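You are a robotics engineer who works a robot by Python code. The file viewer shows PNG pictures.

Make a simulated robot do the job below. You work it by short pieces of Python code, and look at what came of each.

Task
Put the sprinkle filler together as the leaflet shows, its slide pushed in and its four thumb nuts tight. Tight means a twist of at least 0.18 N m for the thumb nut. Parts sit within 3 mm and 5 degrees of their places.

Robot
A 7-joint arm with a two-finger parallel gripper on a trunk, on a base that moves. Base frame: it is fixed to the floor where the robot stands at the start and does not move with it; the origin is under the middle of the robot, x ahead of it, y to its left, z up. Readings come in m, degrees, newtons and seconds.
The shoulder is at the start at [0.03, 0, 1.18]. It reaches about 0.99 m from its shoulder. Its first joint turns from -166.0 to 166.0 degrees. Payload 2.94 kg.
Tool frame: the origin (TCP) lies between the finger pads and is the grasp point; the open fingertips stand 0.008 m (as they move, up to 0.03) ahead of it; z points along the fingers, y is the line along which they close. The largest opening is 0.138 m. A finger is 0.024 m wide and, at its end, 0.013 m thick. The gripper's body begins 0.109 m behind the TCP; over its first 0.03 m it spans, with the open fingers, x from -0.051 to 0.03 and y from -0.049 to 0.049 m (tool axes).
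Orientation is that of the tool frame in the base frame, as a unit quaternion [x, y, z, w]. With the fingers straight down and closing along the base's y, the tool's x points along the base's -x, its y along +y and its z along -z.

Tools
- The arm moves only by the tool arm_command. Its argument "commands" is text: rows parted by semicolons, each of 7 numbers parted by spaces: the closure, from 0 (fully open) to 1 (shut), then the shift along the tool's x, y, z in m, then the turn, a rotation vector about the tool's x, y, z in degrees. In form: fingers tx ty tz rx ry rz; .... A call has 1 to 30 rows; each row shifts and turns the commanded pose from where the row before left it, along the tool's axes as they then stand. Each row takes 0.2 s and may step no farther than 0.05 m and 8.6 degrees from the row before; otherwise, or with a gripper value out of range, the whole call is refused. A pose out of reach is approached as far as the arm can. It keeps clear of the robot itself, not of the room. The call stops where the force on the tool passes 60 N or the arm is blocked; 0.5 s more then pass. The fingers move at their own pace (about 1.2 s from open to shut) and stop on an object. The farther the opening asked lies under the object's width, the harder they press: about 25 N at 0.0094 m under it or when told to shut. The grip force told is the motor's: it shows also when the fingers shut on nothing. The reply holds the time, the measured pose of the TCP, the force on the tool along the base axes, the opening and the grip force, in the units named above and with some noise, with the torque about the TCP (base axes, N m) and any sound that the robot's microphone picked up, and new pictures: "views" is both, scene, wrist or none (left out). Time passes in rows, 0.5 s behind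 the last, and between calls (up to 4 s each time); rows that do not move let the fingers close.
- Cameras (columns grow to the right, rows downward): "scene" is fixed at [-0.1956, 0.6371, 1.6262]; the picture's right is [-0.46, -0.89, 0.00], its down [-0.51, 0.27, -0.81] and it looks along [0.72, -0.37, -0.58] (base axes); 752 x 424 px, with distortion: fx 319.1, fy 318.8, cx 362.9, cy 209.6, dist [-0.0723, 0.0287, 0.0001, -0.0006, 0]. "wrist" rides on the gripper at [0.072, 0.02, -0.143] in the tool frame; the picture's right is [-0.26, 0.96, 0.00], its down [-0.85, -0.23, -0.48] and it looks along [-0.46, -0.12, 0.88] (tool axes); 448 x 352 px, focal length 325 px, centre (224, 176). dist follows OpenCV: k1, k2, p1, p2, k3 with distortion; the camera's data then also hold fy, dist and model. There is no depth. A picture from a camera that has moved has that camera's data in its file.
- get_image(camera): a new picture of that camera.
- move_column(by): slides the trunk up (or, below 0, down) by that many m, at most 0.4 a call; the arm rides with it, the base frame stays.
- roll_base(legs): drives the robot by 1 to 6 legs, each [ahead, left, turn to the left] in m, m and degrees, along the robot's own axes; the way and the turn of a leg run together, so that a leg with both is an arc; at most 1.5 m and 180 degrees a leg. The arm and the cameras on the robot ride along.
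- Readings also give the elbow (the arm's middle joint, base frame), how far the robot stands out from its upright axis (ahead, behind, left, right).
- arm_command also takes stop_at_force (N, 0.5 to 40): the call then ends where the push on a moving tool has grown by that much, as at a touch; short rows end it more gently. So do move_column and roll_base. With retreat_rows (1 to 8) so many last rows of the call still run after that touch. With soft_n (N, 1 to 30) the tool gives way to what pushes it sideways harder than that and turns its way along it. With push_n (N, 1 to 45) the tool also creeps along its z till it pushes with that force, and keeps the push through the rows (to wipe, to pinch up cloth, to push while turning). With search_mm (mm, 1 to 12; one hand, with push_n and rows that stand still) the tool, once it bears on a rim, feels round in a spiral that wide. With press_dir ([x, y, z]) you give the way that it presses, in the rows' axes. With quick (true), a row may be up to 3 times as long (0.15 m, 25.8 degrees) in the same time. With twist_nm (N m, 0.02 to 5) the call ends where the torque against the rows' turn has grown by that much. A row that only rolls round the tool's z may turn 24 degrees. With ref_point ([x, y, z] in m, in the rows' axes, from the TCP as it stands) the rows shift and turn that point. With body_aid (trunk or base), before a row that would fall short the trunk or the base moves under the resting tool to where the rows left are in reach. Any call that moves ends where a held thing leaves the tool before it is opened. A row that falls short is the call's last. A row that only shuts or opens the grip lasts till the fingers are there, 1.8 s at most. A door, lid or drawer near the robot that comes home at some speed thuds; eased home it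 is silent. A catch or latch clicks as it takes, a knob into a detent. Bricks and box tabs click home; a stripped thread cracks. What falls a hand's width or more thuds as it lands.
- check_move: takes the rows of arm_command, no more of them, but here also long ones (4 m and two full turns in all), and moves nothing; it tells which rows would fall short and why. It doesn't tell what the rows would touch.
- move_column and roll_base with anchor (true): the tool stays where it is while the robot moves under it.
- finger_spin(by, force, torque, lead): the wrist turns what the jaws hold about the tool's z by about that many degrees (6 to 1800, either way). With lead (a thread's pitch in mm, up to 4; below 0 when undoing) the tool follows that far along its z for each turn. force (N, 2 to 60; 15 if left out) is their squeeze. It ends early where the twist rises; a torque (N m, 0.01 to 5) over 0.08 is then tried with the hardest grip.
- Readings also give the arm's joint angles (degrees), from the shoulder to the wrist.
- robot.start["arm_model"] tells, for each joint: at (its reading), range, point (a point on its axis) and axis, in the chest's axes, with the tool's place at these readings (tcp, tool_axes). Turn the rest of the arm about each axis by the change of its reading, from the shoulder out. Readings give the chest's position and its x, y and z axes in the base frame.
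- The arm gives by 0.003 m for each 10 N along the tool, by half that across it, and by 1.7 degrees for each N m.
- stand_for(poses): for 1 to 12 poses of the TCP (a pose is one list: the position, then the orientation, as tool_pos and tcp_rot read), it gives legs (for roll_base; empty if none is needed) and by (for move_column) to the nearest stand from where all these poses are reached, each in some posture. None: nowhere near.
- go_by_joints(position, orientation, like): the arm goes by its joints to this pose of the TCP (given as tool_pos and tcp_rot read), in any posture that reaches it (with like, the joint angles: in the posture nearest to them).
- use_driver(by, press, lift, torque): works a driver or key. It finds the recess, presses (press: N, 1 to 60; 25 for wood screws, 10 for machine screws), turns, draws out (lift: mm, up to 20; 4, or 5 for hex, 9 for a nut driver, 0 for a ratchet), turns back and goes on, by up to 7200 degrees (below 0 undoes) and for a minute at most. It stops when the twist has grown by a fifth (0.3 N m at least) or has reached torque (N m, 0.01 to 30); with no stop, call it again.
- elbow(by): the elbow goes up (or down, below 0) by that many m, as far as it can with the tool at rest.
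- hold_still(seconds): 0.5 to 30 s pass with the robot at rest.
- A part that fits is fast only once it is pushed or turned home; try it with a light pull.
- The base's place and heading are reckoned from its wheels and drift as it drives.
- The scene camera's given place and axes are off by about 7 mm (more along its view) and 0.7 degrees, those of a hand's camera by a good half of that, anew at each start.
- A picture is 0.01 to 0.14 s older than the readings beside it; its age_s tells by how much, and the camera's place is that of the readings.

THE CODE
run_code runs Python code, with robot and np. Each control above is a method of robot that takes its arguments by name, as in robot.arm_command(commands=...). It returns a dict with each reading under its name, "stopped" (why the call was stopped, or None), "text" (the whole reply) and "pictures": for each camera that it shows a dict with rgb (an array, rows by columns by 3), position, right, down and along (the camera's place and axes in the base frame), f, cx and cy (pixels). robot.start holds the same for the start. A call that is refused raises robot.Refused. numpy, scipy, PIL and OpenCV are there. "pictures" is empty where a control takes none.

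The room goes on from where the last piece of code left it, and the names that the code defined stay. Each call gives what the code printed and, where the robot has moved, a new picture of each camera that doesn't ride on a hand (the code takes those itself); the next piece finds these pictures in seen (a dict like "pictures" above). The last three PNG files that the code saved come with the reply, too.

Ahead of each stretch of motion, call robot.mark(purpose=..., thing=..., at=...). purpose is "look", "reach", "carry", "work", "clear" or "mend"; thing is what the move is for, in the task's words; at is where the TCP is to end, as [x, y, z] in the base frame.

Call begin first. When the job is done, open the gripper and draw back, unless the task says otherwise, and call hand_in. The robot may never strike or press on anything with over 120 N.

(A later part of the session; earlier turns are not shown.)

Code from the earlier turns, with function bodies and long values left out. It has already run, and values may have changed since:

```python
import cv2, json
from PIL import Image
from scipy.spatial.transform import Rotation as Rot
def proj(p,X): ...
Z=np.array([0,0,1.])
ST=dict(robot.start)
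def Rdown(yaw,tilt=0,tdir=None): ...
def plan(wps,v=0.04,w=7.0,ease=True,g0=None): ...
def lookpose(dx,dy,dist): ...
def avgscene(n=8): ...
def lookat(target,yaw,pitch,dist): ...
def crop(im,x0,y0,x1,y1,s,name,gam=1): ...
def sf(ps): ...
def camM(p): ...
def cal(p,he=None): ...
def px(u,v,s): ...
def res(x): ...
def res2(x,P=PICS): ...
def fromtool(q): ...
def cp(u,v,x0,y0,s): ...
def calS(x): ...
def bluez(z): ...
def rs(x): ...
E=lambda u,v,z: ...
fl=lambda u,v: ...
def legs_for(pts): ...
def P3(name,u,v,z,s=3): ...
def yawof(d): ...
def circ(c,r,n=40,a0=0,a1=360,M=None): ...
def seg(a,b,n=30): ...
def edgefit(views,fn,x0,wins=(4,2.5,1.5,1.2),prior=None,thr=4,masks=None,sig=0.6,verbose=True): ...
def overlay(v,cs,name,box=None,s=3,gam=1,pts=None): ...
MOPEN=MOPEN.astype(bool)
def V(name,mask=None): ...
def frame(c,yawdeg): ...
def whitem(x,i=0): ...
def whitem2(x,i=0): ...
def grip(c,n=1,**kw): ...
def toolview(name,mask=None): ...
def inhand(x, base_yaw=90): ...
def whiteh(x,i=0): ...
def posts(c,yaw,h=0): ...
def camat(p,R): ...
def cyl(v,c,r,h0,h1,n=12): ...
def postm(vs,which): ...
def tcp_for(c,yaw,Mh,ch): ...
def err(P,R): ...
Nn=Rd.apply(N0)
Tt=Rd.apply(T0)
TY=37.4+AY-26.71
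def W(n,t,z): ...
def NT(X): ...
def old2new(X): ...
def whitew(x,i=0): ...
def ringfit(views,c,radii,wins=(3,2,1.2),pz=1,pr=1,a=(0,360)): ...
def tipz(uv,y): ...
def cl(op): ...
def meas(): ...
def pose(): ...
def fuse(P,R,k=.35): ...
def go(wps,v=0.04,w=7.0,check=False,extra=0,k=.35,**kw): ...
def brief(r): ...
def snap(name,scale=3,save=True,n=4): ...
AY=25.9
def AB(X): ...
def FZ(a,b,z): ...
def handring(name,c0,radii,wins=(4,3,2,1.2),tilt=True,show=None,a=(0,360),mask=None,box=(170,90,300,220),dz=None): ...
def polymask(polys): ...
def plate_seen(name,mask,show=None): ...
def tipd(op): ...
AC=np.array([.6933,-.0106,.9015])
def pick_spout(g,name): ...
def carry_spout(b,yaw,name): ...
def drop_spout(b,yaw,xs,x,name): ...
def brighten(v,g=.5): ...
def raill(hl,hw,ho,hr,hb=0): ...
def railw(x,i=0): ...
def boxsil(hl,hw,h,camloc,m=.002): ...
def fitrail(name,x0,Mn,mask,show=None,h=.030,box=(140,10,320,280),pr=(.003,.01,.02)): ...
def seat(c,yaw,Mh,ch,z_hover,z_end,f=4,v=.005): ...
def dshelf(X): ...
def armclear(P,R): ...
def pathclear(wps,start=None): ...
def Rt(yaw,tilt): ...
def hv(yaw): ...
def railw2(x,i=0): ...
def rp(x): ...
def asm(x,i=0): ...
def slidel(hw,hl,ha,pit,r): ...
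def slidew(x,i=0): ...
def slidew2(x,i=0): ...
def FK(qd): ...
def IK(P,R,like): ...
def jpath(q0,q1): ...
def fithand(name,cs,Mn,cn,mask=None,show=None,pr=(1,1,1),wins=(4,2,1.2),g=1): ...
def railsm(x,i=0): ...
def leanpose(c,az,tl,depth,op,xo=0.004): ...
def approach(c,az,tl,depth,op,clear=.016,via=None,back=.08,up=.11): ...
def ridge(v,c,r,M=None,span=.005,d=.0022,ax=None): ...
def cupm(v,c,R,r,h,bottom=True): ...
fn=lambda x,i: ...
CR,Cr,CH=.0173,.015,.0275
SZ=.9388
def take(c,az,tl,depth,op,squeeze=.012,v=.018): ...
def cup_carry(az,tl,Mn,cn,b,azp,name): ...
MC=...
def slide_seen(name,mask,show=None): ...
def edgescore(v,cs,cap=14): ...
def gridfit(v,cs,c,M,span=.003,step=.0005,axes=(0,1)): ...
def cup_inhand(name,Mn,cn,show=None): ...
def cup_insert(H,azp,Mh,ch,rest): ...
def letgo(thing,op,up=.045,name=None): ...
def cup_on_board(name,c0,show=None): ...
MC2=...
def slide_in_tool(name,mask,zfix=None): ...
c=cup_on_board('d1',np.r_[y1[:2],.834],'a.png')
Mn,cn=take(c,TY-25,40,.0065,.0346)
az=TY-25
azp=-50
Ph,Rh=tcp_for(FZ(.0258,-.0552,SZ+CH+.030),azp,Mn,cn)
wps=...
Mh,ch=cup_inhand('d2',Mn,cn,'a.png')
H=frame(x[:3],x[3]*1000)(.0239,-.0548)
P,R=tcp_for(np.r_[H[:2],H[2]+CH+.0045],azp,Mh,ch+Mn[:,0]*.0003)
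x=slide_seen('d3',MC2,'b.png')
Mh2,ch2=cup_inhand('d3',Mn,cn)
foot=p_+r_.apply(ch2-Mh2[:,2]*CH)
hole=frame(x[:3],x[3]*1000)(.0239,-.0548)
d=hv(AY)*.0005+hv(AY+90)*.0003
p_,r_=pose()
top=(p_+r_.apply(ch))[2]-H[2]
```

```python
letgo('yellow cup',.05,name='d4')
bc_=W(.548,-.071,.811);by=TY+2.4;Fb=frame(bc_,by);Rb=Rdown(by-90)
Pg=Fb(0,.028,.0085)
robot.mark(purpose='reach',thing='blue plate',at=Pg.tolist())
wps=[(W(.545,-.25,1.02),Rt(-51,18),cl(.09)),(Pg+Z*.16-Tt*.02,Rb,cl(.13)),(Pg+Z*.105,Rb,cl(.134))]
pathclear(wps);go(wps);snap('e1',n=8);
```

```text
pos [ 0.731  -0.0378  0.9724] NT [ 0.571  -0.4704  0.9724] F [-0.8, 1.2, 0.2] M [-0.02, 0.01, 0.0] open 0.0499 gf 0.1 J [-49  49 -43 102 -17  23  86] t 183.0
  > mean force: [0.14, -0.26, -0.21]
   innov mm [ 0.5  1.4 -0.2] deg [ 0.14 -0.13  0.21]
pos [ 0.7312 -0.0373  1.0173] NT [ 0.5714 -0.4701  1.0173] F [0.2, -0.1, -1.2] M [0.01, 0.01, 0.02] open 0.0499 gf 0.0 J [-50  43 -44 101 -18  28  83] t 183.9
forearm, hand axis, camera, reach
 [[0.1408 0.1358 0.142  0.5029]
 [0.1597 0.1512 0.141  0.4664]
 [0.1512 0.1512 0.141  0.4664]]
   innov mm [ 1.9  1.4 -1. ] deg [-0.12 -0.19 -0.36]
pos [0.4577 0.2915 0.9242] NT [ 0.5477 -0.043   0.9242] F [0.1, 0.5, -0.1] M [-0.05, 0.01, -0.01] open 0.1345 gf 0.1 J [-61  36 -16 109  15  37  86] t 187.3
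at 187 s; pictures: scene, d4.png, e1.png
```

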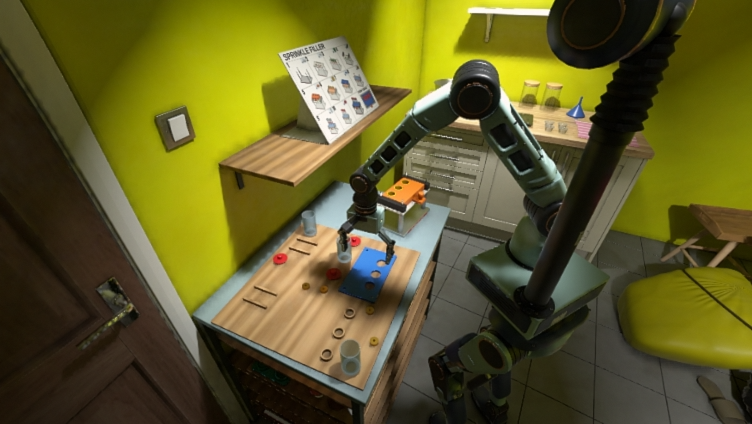

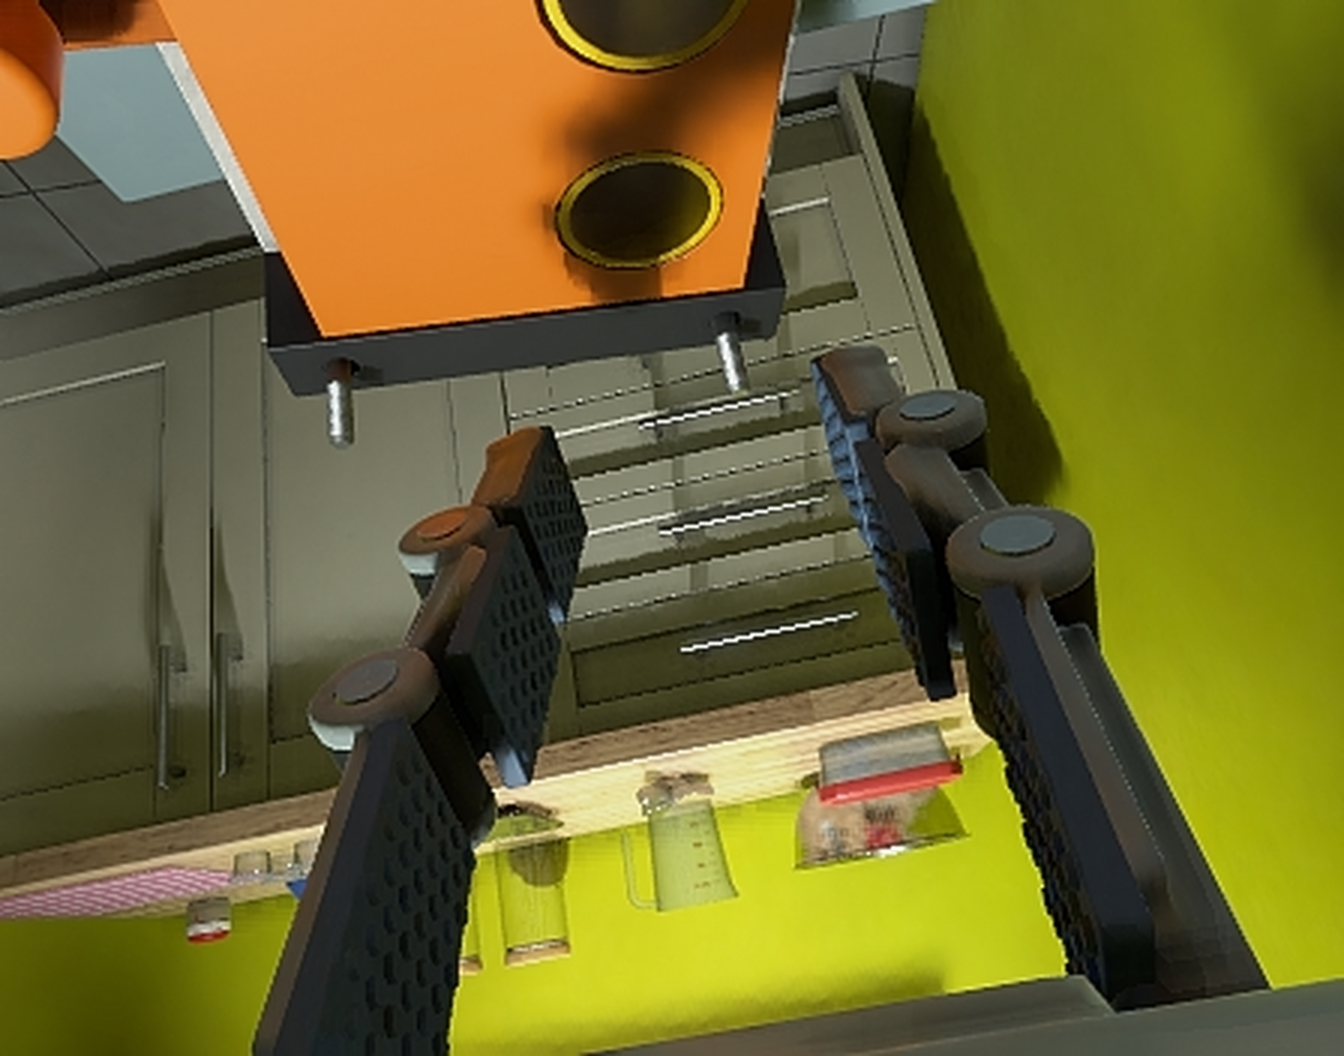

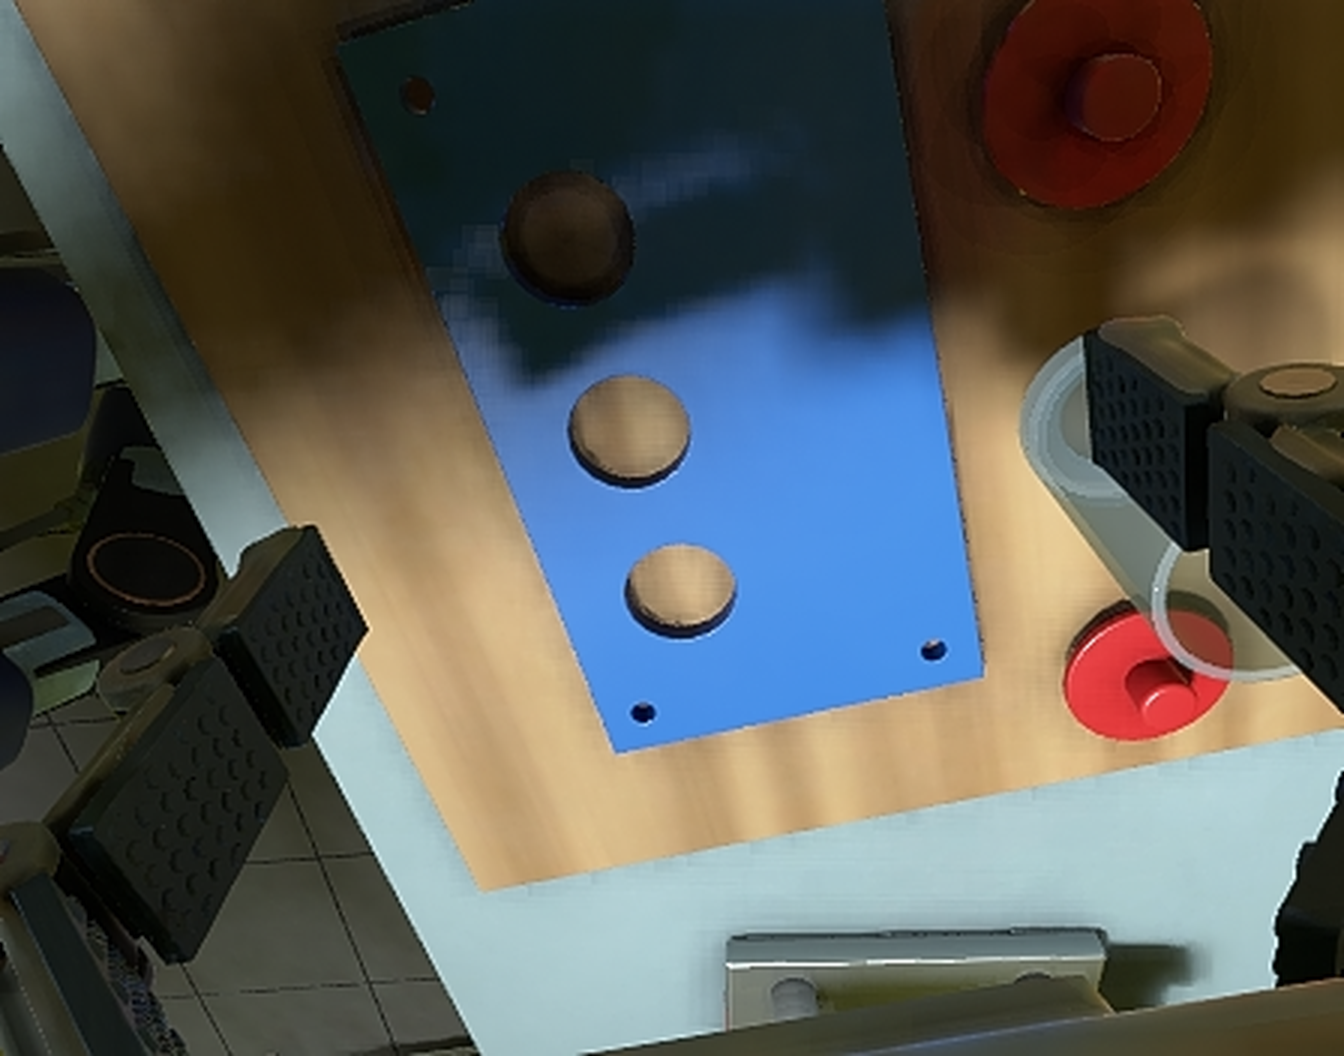

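```python
def bluel(hw,hl,ha,r,sr):
    # part frame as it lies now: big holes at a=ha
    return [seg([s*hw,-hl+.004,0],[s*hw,hl-.004,0],60) for s in(-1,1)]+[seg([-hw+.004,s*hl,0],[hw-.004,s*hl,0],30) for s in(-1,1)]+[circ([ha,k*.0548,0],r) for k in(-1,0,1)]+[circ([a*.0481,b*.097,0],sr,20) for a in(-1,1) for b in(-1,1)]
def bluew(x,i=0):
    M=Rot.from_euler('z',x[3]*1000,degrees=True).as_matrix();return [x[:3]+c@M.T for c in bluel(*x[4:9])]
v=brighten(V('e1',MOPEN),.6)
h=[P3('e1',*c,.811) for c in[(418,95),(643,712),(933,650)]];print(np.linalg.norm(h[1]-h[0]),np.linalg.norm(h[2]-h[1]))
xb=edgefit([v],bluew,[*(h[0]+h[2])/2,(yawof(h[1]-h[0])+90)/1000,.0623,.112,-.0241,.016,.004],wins=(3,1.5,1.2),thr=3);print(NT(xb[:3]),xb[3]*1000)
overlay(v,bluew(xb),'a.png')
Mb=Rot.from_euler('z',-xb[3]*1000,degrees=True)
l2=ringfit([brighten(V('c1'))],P3('c1',463,222,.815),[.0265],pz=1e-6);l2b=ringfit([v],l2[:3],[.0265],pz=1e-6);print('lid2',Mb.apply(l2[:3]-xb[:3]),Mb.apply(l2b[:3]-xb[:3]))
t2=ringfit([V('a4')],P3('a4',768,425,.904),[.0245,.022],pz=1e-6,wins=(1.5,1.2));print('tube2',NT(t2[:3]),Mb.apply(t2[:3]-xb[:3]))
```

```text
0.19599851947522712 0.09709261502781096
fit [ 0.4734  0.2714  0.8148  0.0392  0.0622  0.1116 -0.024   0.0171  0.0038] n [317] med 0.13
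[ 0.5484 -0.0686  0.8148] 39.172816429065065
fit [0.5247 0.3814 0.815  0.0264] n [22] med 0.09
fit [0.5221 0.3818 0.815  0.0265] n [34] med 0.22
lid2 [0.1092 0.0529 0.0002] [0.1074 0.0549 0.0002]
fit [0.575  0.3143 0.904  0.025  0.0225] n [93] med 0.14
tube2 [ 0.6554 -0.0946  0.904 ] [ 0.1058 -0.0309  0.0892]
at 187 s; pictures: a.png
```

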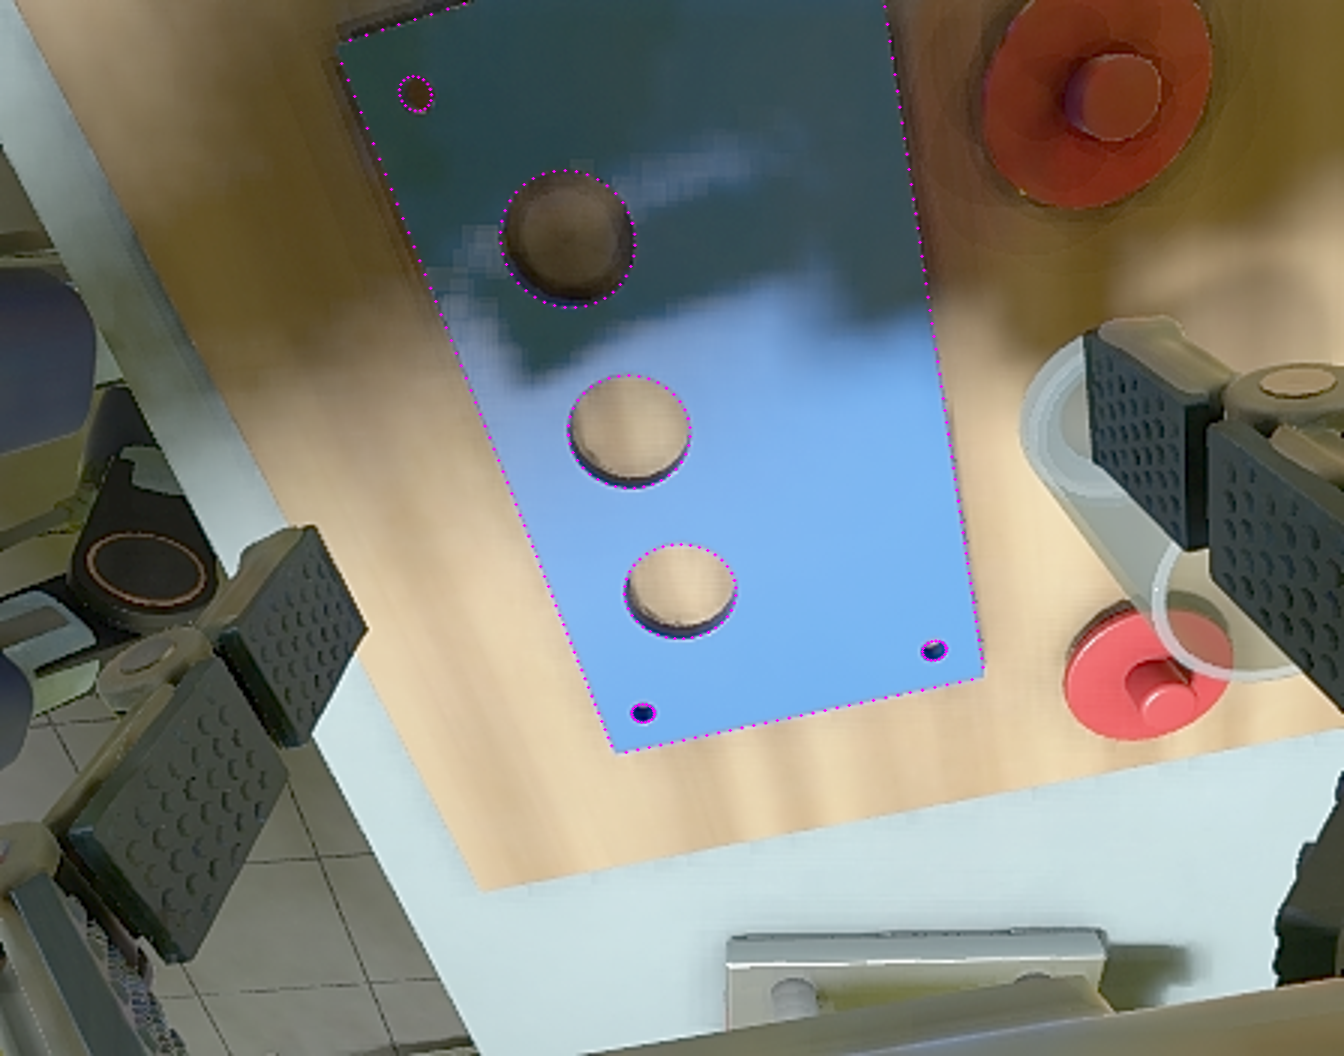

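```python
by=xb[3]*1000;Fb=frame(np.r_[xb[:2],0],by);Rb=Rdown(by-90)
go([(Fb(0,.028,.87),Rb,cl(.131)),(Fb(0,.028,.8225),Rb,None)],v=.025,k=.2)
snap('e2',save=False);y=edgefit([brighten(V('e2',MOPEN),.6)],lambda x,i:bluew(np.r_[x,xb[4:9]]),xb[:4],wins=(3,1.5,1.2),thr=3);print(Mb.apply(y[:3]-xb[:3])*1000,y[3]*1000,y[2])
by=y[3]*1000;Fb=frame(np.r_[y[:2],0],by);Rb=Rdown(by-90)
r=go([(Fb(0,.028,.813),Rb,None)],v=.002,stop_at_force=3,k=.3)
print(pose()[0][2]-tipd(ST['opening']))
```

```text
innov mm [-0.9  0.7 -0.3] deg [ 0.23  0.26 -0.03]
pos [0.4556 0.2932 0.8224] NT [ 0.547  -0.0404  0.8224] F [-0.4, -0.3, -0.2] M [0.0, 0.03, 0.02] open 0.1319 gf 0.0 J [-57  48 -11 108  19  26  81] t 188.9
fit [0.4741 0.2714 0.8145 0.0389] n [306] med 0.28
[ 0.506  -0.3881 -0.3017] 38.89499935311424 0.8144534285110442
   innov mm [-0.3  1.  -0. ] deg [0.27 0.24 0.18]
pos [0.4558 0.2935 0.8191] NT [ 0.5474 -0.0403  0.8191] F [-0.3, -0.7, 1.1] M [0.01, 0.04, 0.0] open 0.1319 gf 0.3 J [-56  48 -10 108  19  25  81] t 190.4
  > stopped in row 5: the force on the tool changed by as much as was asked; the commanded pose now lies on the row's line, as far along as the tool got
0.8087008736737307
at 190 s; pictures: scene
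```

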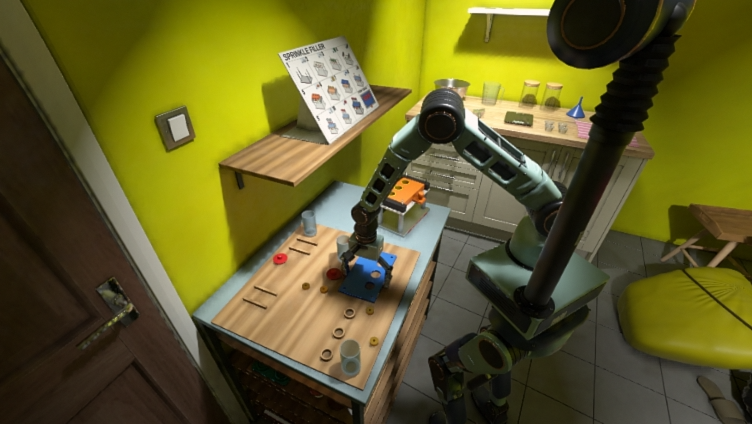

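```python
p_,r_=pose();dz=tipd(.1246)-tipd(.1319);print(dz)
go([(p_+Z*(dz+.0001),r_,None)],k=0)
grip(cl(.11))
p_,r_=pose();Mn=r_.as_matrix().T@Rot.from_euler('z',by,degrees=True).as_matrix();cn=r_.inv().apply(y[:3]-p_);print(cn)
robot.mark(purpose='carry',thing='blue plate',at=FZ(0,-.028,.954).tolist())
go([(p_+Z*.012,r_,None),(p_+Z*.05-Nn*.008,r_,None)],v=.018)
snap('e3',n=6,save=False);BL=bluel(*xb[4:9])
Mh,ch=fithand('e3',BL,Mn,cn,mask=MOPEN,show='e3.png',g=.6)
```

```text
0.0026775152174457386
   innov mm [ 0.2 -0.4  0.7] deg [0.25 0.15 0.15]
pos [0.4558 0.2935 0.8219] NT [ 0.5474 -0.0403  0.8219] F [0.0, 0.8, -0.2] M [-0.01, 0.01, -0.02] open 0.1319 gf 0.1 J [-57  48 -10 108  19  26  81] t 190.9
pos [0.4558 0.2935 0.8219] NT [ 0.5474 -0.0403  0.8219] F [0.3, 0.1, 1.0] M [-0.12, 0.12, 0.01] open 0.1248 gf 25.4 J [-57  48 -11 108  19  26  81] t 191.4
  > mean force: [0.46, -0.07, 0.96]
[-0.0287  0.0003  0.0074]
   innov mm [-0.1  0.7 -0.1] deg [0.25 0.19 0.15]
pos [0.4493 0.289  0.8719] NT [ 0.5395 -0.0401  0.8719] F [0.8, -0.8, -2.0] M [0.04, 0.05, -0.04] open 0.1248 gf 24.8 J [-59  41 -13 111  18  30  83] t 192.6
fit [-0.0288 -0.0004  0.0085 -0.0008 -0.0087 -0.0026] n [323] med 0.15
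in hand shift [-0.0995 -0.6737  1.1057] turn [-0.0475 -0.4969 -0.1503]
at 193 s; pictures: scene, e3.png
```

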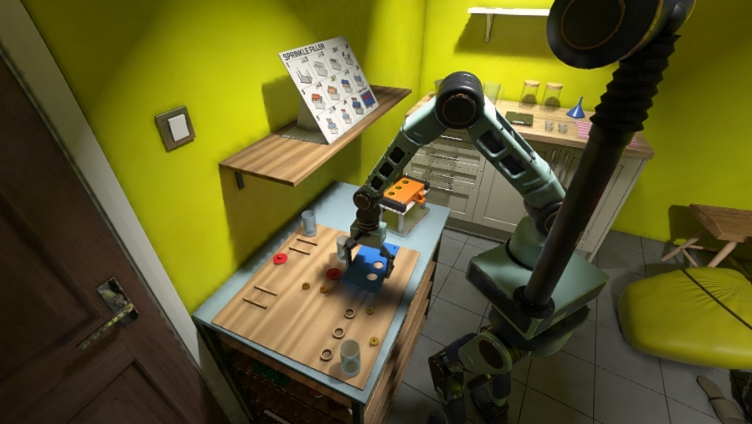

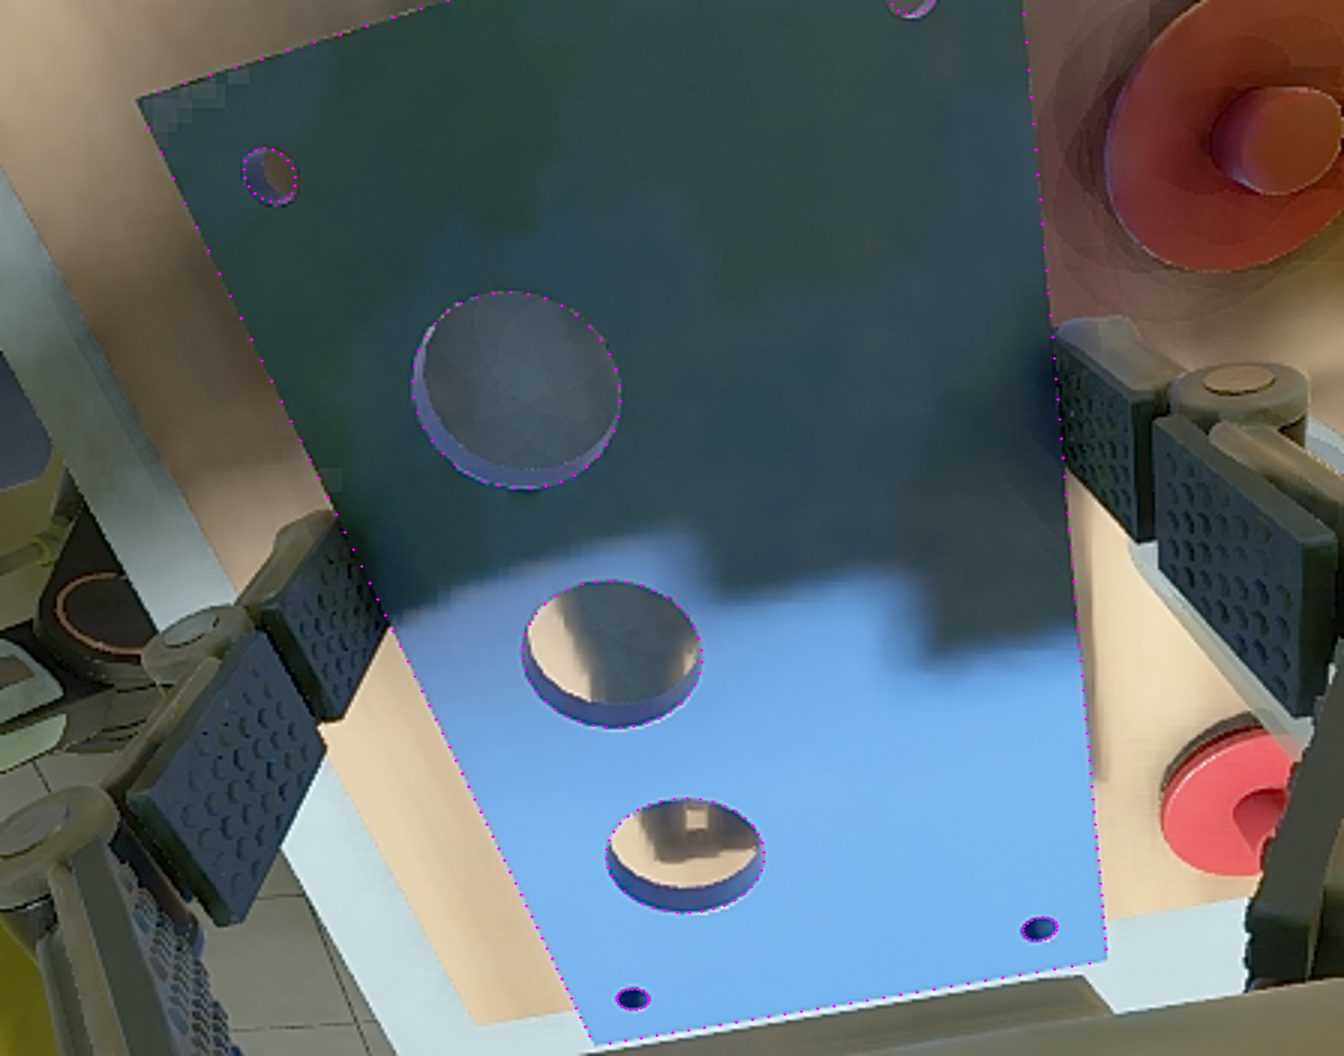

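```python
free=np.zeros((1056,1344),np.uint8)
for poly in([(0,0),(430,0),(130,95),(325,505),(230,590),(130,640),(100,770),(0,790)],[(395,645),(590,1045),(245,1050),(255,920),(340,740)],[(1110,930),(1070,480),(1150,570),(1290,720),(1250,880),(1240,985),(1112,985)],[(1030,0),(1344,0),(1344,440),(1310,360),(1180,350),(1130,305),(1058,305)]):
    cv2.fillPoly(free,[np.array(poly,np.int32)],1)
for c,ax in(((522,380),(94,86)),((613,643),(82,60)),((686,843),(72,42))):cv2.ellipse(free,c,ax,0,0,360,1,-1)
dist=cv2.distanceTransform(np.pad(free,1),cv2.DIST_L2,3)[1:-1,1:-1]
out=[]
for z in(.985,.995):
 for a in np.arange(-.09,.02,.005):
  for b in np.arange(-.01,.14,.005):
    P,R=tcp_for(FZ(a,b,z),AY+180,Mh,ch);c=camat(P,R);vis={}
    for h,tag in((.0377,'s'),(.059,'t')):
        for k,X in posts(AC,AY,h).items():
            u=(proj(c,X)[0]*3+1).astype(int)
            if 0<=u[0]<1344 and 0<=u[1]<1056 and dist[u[1],u[0]]>16:vis[tag+k]=int(dist[u[1],u[0]])
    if any(k[2]=='L' for k in vis) and any(k[2]=='R' for k in vis):out.append((len(vis),min(vis.values()),z,round(float(a),3),round(float(b),3),vis))
out.sort(key=lambda o:(-o[0],-o[1]))
for o in out[:14]:print(o)
```

```text
(5, 16, 0.995, -0.07, -0.01, {'sFL': 16, 'sBL': 81, 'sBR': 84, 'tBL': 92, 'tBR': 28})
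(4, 52, 0.985, -0.055, -0.01, {'sBL': 52, 'sBR': 78, 'tBL': 70, 'tBR': 66})
(4, 52, 0.985, -0.055, -0.005, {'sBL': 52, 'sBR': 79, 'tBL': 82, 'tBR': 52})
(4, 50, 0.995, -0.065, -0.01, {'sBL': 65, 'sBR': 96, 'tBL': 94, 'tBR': 50})
(4, 50, 0.995, -0.06, -0.01, {'sBL': 50, 'sBR': 74, 'tBL': 90, 'tBR': 72})
(4, 50, 0.995, -0.06, -0.005, {'sBL': 50, 'sBR': 74, 'tBL': 92, 'tBR': 58})
(4, 44, 0.995, -0.06, 0.0, {'sBL': 51, 'sBR': 75, 'tBL': 92, 'tBR': 44})
(4, 43, 0.985, -0.06, -0.01, {'sBL': 69, 'sBR': 101, 'tBL': 67, 'tBR': 43})
(4, 38, 0.985, -0.055, 0.0, {'sBL': 52, 'sBR': 80, 'tBL': 93, 'tBR': 38})
(4, 37, 0.995, -0.08, -0.01, {'sFL': 37, 'sBL': 112, 'sBR': 44, 'tBL': 86})
(4, 36, 0.985, -0.05, -0.01, {'sBL': 36, 'sBR': 54, 'tBL': 73, 'tBR': 89})
(4, 36, 0.985, -0.05, -0.005, {'sBL': 36, 'sBR': 55, 'tBL': 78, 'tBR': 76})
(4, 36, 0.985, -0.05, 0.0, {'sBL': 36, 'sBR': 56, 'tBL': 79, 'tBR': 61})
(4, 36, 0.985, -0.05, 0.005, {'sBL': 36, 'sBR': 58, 'tBL': 80, 'tBR': 46})
at 193 s; pictures: none, as the robot has not moved
```

```python
Ph,Rh=tcp_for(FZ(-.055,-.003,.988),AY+180,Mh,ch)
p_,r_=pose()
wps=[(W(.525,-.045,.965),Rdown(-46),None),(W(.505,-.11,1.005),Rdown(-15),None),(W(.49,-.27,1.012),Rdown(50),None),(Ph+Z*.012+Tt*.03,Rdown(103),None),(Ph,Rh,None)]
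pathclear(wps);go(wps,check=True,v=.03,w=7.5)
go(wps,v=.03,w=7.5);snap('e4',n=8)
Mh,ch=fithand('e4',BL,Mh,ch,mask=MOPEN,g=.6)
```

```text
forearm, hand axis, camera, reach
 [[0.1623 0.1623 0.1734 0.4588]
 [0.1769 0.173  0.1734 0.4457]
 [0.2078 0.193  0.2307 0.4394]
 [0.217  0.2014 0.254  0.5129]
 [0.2126 0.2012 0.2379 0.5271]]
26 every row is in reach
   innov mm [1.3 0.2 0.5] deg [-0.2  -0.49 -0.16]
pos [ 0.6578 -0.0633  0.997 ] NT [ 0.497  -0.4472  0.997 ] F [-0.8, 0.3, -1.4] M [0.0, -0.01, 0.01] open 0.1248 gf 24.9 J [   5   33    6   96   -5   50 -113] t 198.1
fit [-0.0288 -0.0004  0.0085  0.0017  0.0002 -0.0008] n [320] med 0.17
in hand shift [0.0088 0.0088 0.0159] turn [ 0.096   0.011  -0.0434]
at 198 s; pictures: scene, e4.png
```

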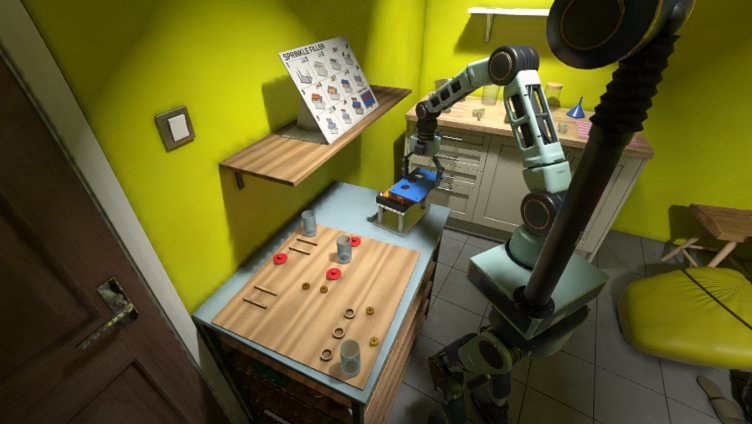

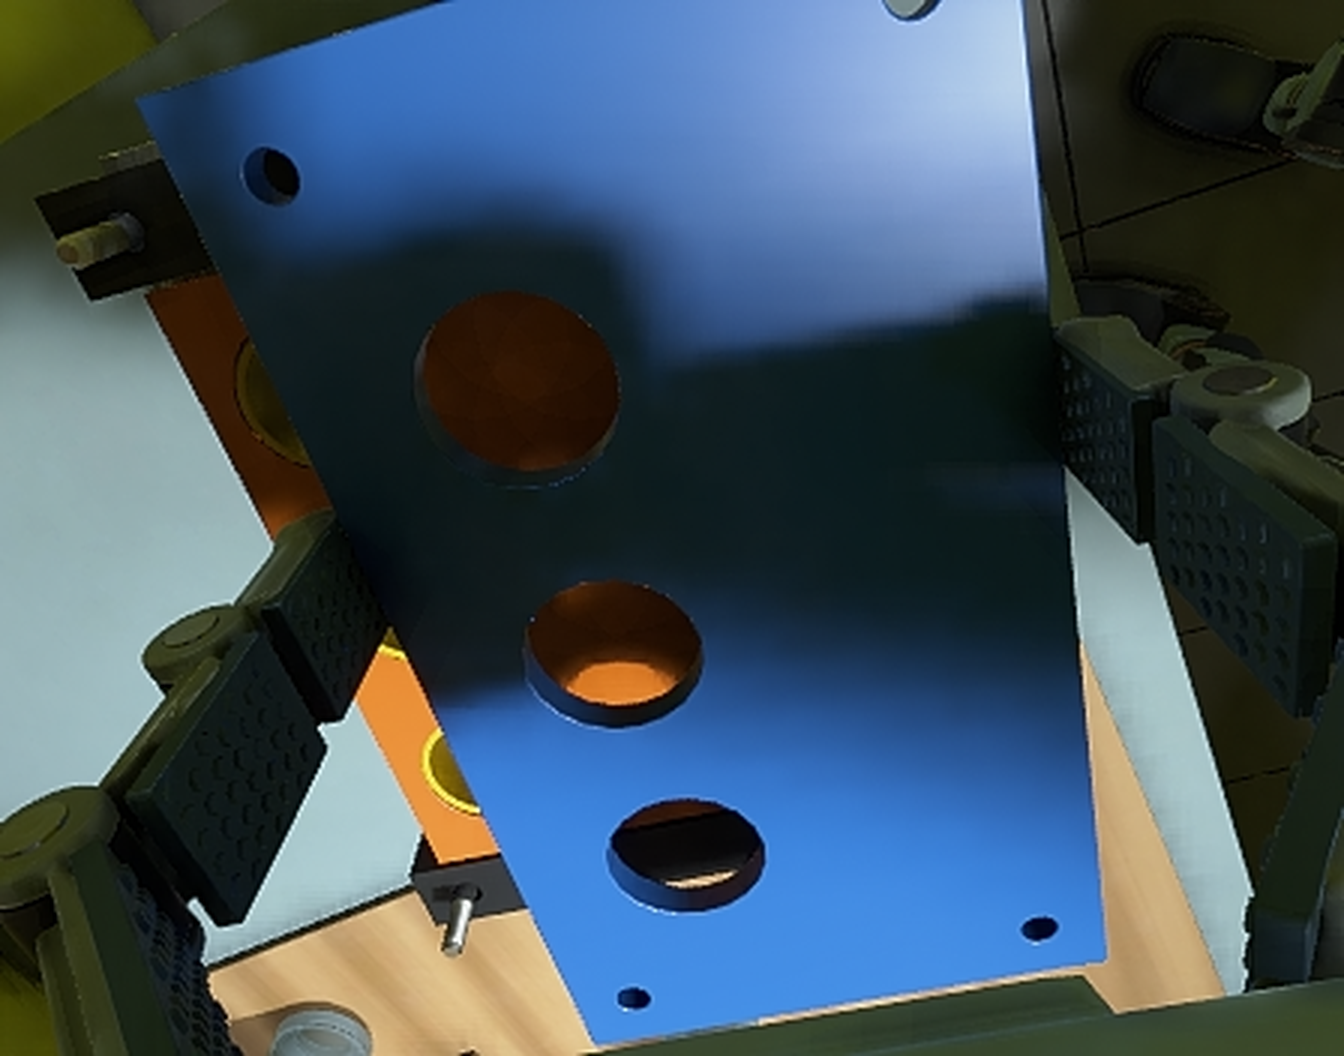

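```python
v=brighten(V('e4'),.6)
print(AB(P3('e4',68,252,.9606)),AB(P3('e4',452,948,.9606)))
def rodm(x,i=0):
    o=[]
    F_=frame(x[:3],x[3]*1000)
    for b in(-1,1):
        c=F_(.0481,b*.097);o+=cyl(v,c,.003,-.019,-.003,14)
        az=yawof(c-v['position']);o+=[circ(c-Z*.0008,.0026,8,az-60,az+60)]
    return o
y=edgefit([v],rodm,[*FZ(0,0,.9606),AY/1000],wins=(2.5,1.5,1.2),prior=[1,1,.0004,1],thr=3);print(AB(y[:3]),y[3]*1000)
overlay(v,rodm(y),'a.png',box=(5,55,75,105),s=14);overlay(v,rodm(y),'b.png',box=(130,280,180,325),s=14)
```

```text
[ 0.0471 -0.0967  0.9606] [0.0471 0.0968 0.9606]
fit [ 0.6931 -0.0098  0.9588  0.0259] n [64] med 0.23
[0.0002 0.0008 0.9588] 25.883185963570043
at 198 s; pictures: a.png, b.png
```

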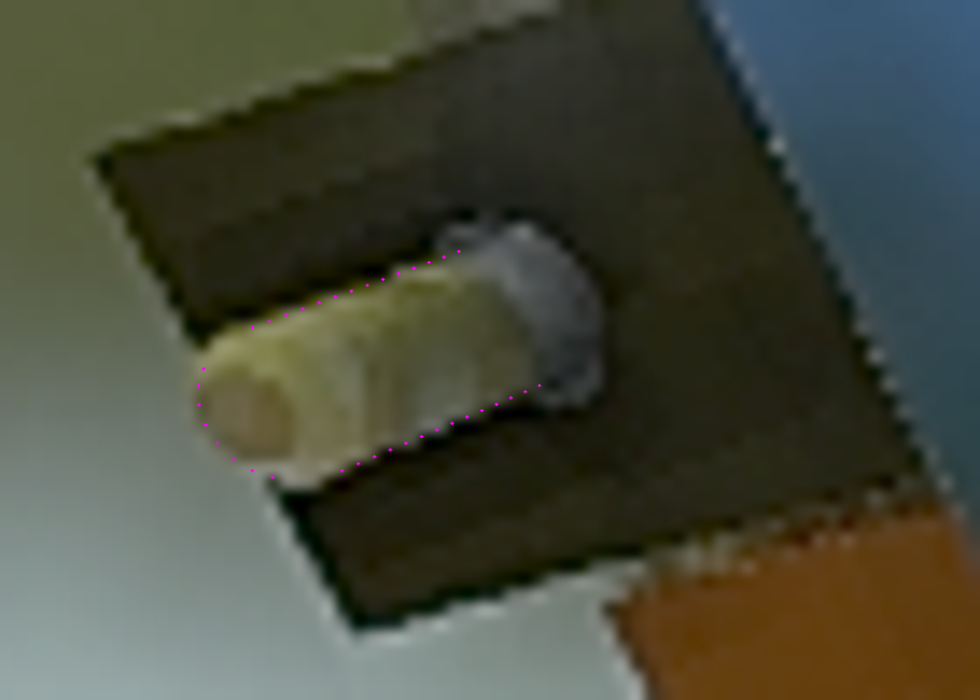

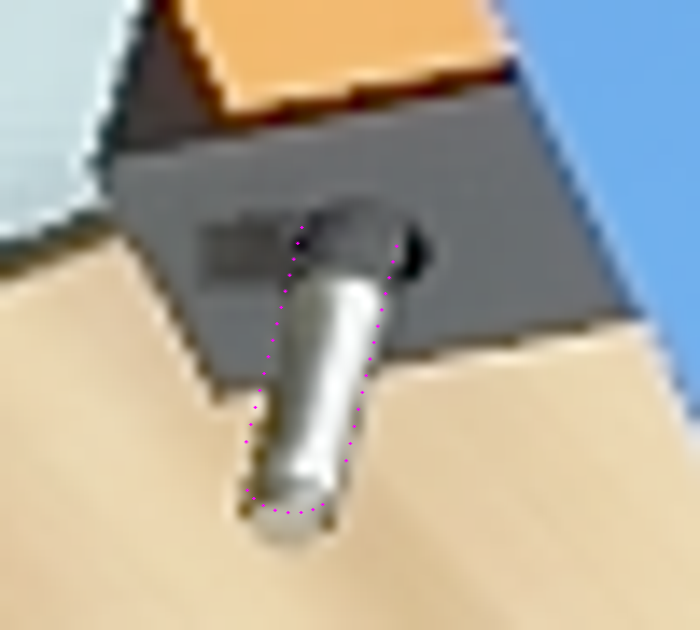

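```python
cB=FZ(-.0007,.0003,0)
P,R=tcp_for(np.r_[cB[:2],.9715],AY+180,Mh,ch);p_,r_=pose()
go([(np.r_[P[:2]*.8+p_[:2]*.2,P[2]*.35+p_[2]*.65],R,None),(P,R,None)],v=.018,k=0)
snap('e5',n=16,save=False);v=brighten(V('e5'),.5)
p_,r_=pose();hs=[p_+r_.apply(ch+Mh@np.array([a*.0481,.097,0])) for a in(-1,1)]
overlay(v,[circ(c,.0038,30) for c in hs]+[circ(np.r_[c[:2],.9606],.002,16) for c in hs],'a.png',box=(65,35,115,80),s=16)
overlay(v,[circ(c,.0038,30) for c in hs]+[circ(np.r_[c[:2],.9606],.002,16) for c in hs],'b.png',box=(280,0,330,25),s=16)
```

```text
innov mm [0.  0.8 0.1] deg [ 0.01 -0.35 -0.1 ]
pos [ 0.7047 -0.0366  0.9803] NT [ 0.5506 -0.4538  0.9803] F [-0.1, 0.1, -1.4] M [-0.02, 0.01, -0.01] open 0.1248 gf 24.5 J [   2   41    6   85   -6   54 -110] t 199.5
at 199 s; pictures: scene, a.png, b.png
```

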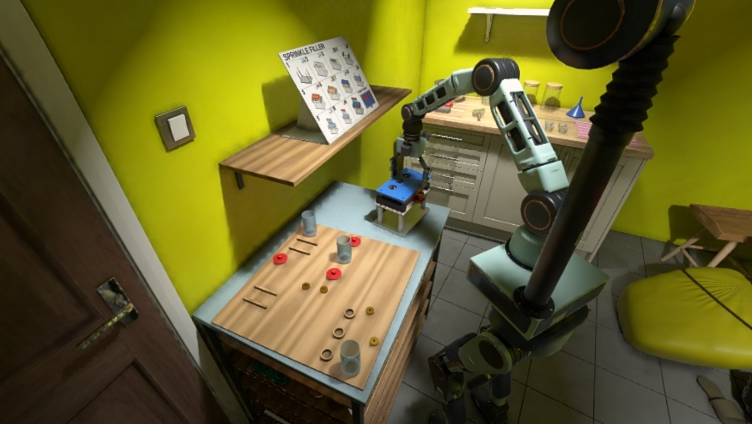

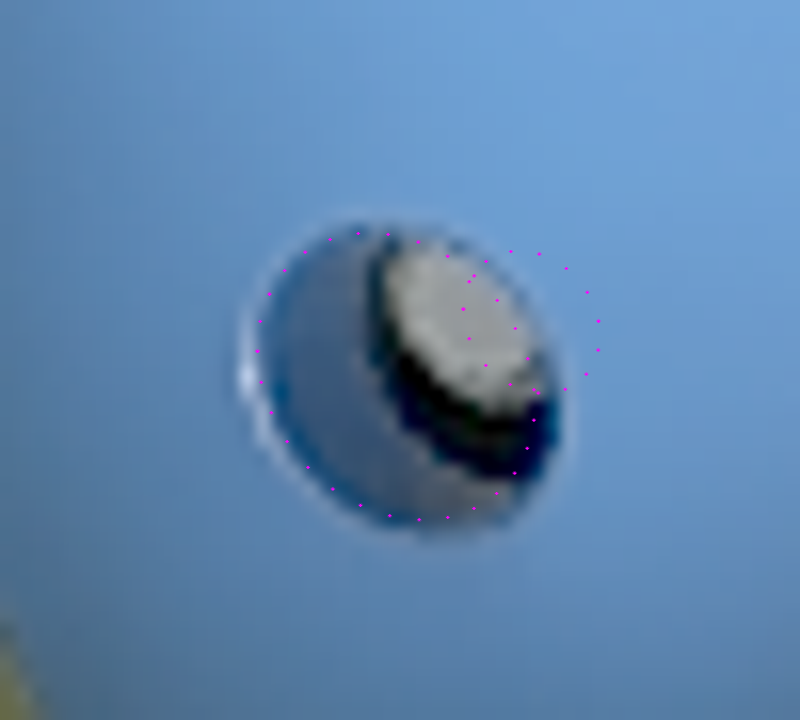

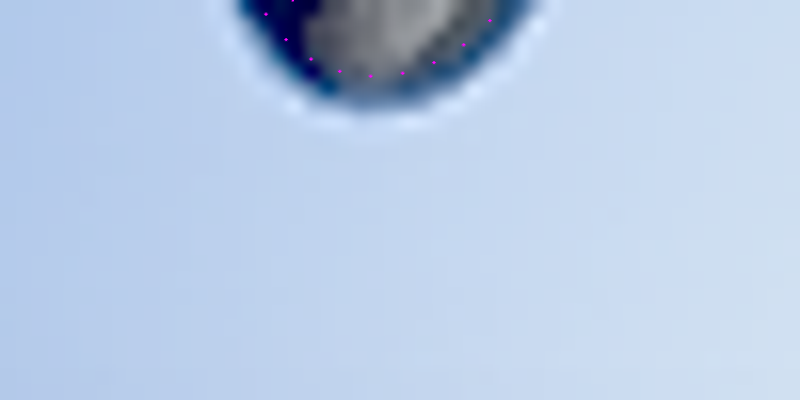

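```python
p_,r_=pose();d=hv(AY)*.0008
r=go([(p_+d-Z*.003,r_,None),(p_+d-Z*.030,r_,None)],v=.004,stop_at_force=4,k=.2)
p_,r_=pose();print(AB(p_+r_.apply(ch)));snap('e6');
```

```text
innov mm [ 0.6  0.  -0. ] deg [ 0.13 -0.07 -0.14]
pos [ 0.7055 -0.0363  0.9566] NT [ 0.5514 -0.454   0.9566] F [-1.0, 0.4, 1.0] M [-0.3, 0.01, -0.09] open 0.1248 gf 24.9 J [   2   44    6   85   -6   52 -110] t 201.8
  > stopped in row 9: the force on the tool changed by as much as was asked; the commanded pose now lies on the row's line, as far along as the tool got
[0.0002 0.0003 0.9478]
at 202 s; pictures: scene, e6.png
```

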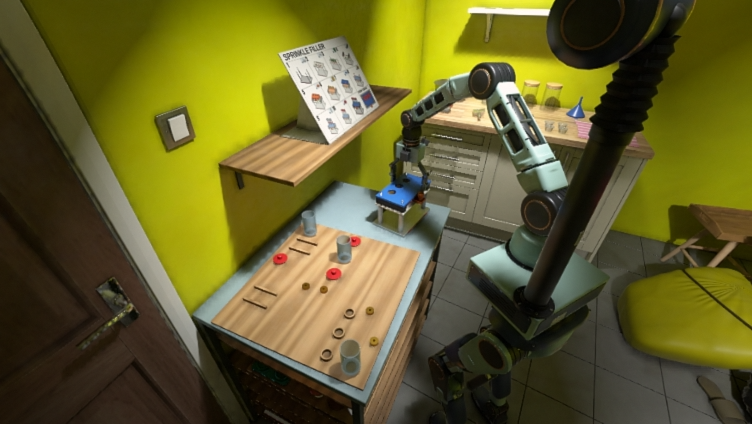

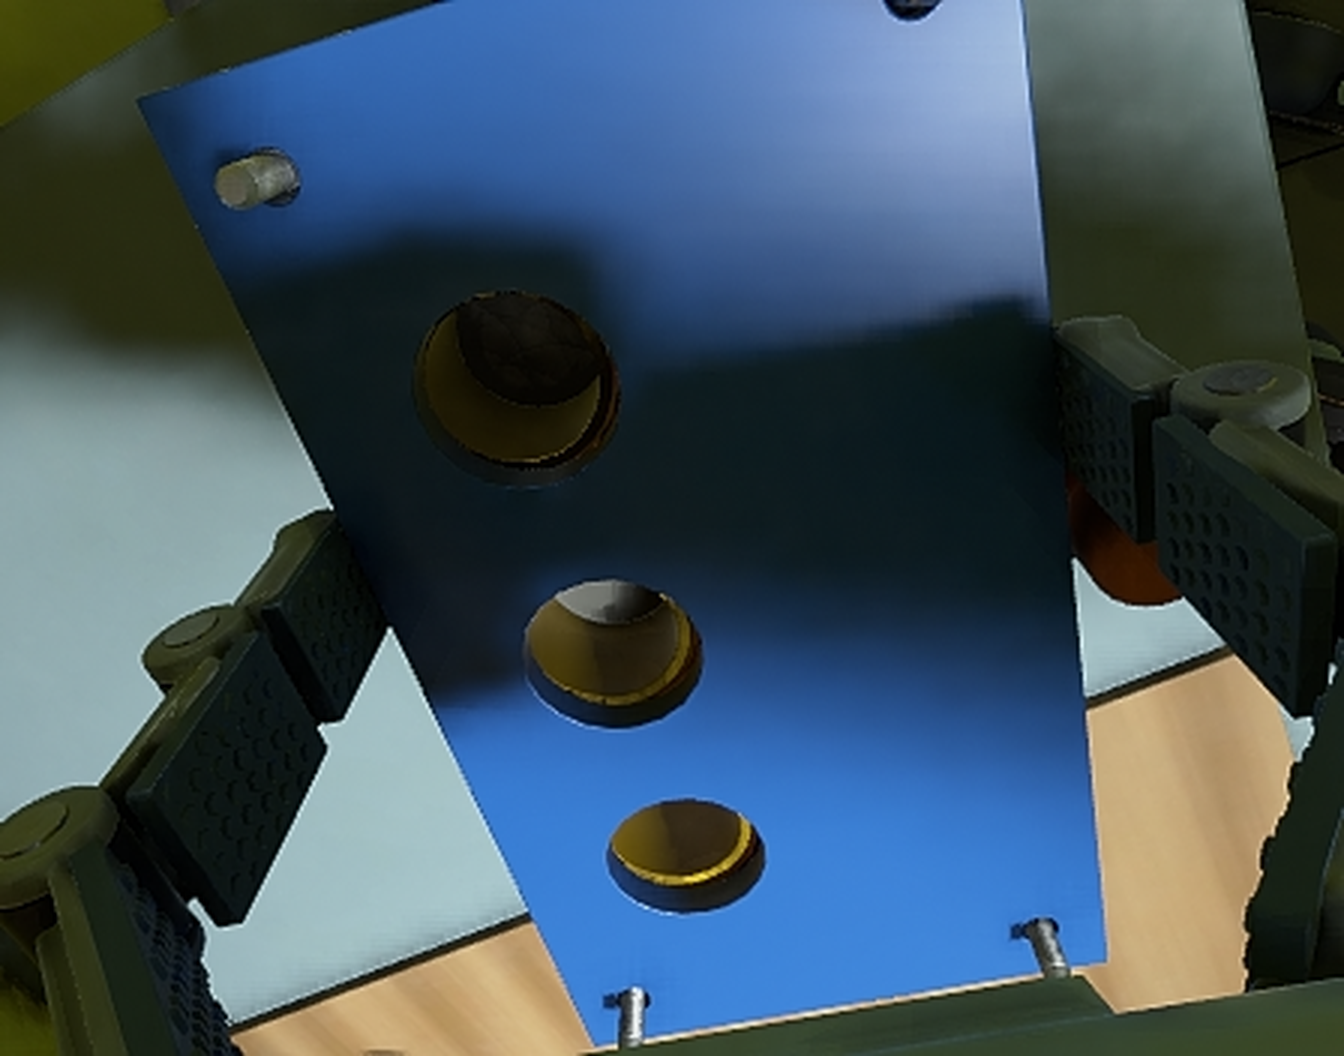

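```python
p_,r_=pose();robot.mark(purpose='clear',thing='blue plate',at=(p_+Z*.06).tolist());grip(0);go([(p_+Z*.06,r_,None)],v=.03)
snap('e7',n=16,save=False);v=brighten(V('e7'),.55)
Image.fromarray(v['rgb']).resize((1344,1056),Image.LANCZOS).save('a.png')
xB=edgefit([v],lambda x,i:bluew(np.r_[x,xb[4:9]])[:7],[*FZ(0,0,.9462),(AY+180)/1000],wins=(3,1.5,1.2),thr=3);print(AB(xB[:3]),xB[3]*1000-180)
```

```text
pos [ 0.7055 -0.0363  0.9566] NT [ 0.5514 -0.454   0.9566] F [1.0, -0.7, 0.0] M [-0.01, -0.03, 0.01] open 0.1378 gf 0.1 J [   2   44    6   85   -6   52 -110] t 202.4
  > mean force: [-0.22, -0.01, 0.04]
   innov mm [ 0.5  0.5 -0.2] deg [ 0.13 -0.09 -0.08]
pos [ 0.7057 -0.0361  1.0165] NT [ 0.5517 -0.454   1.0165] F [0.5, -0.5, -0.7] M [0.0, 0.0, -0.01] open 0.1378 gf 0.1 J [   2   39    7   83   -6   59 -110] t 203.3
fit [ 0.6933 -0.0106  0.9478  0.2059] n [263] med 0.17
[-0.     -0.      0.9478] 25.85503187990207
at 203 s; pictures: scene, a.png
```

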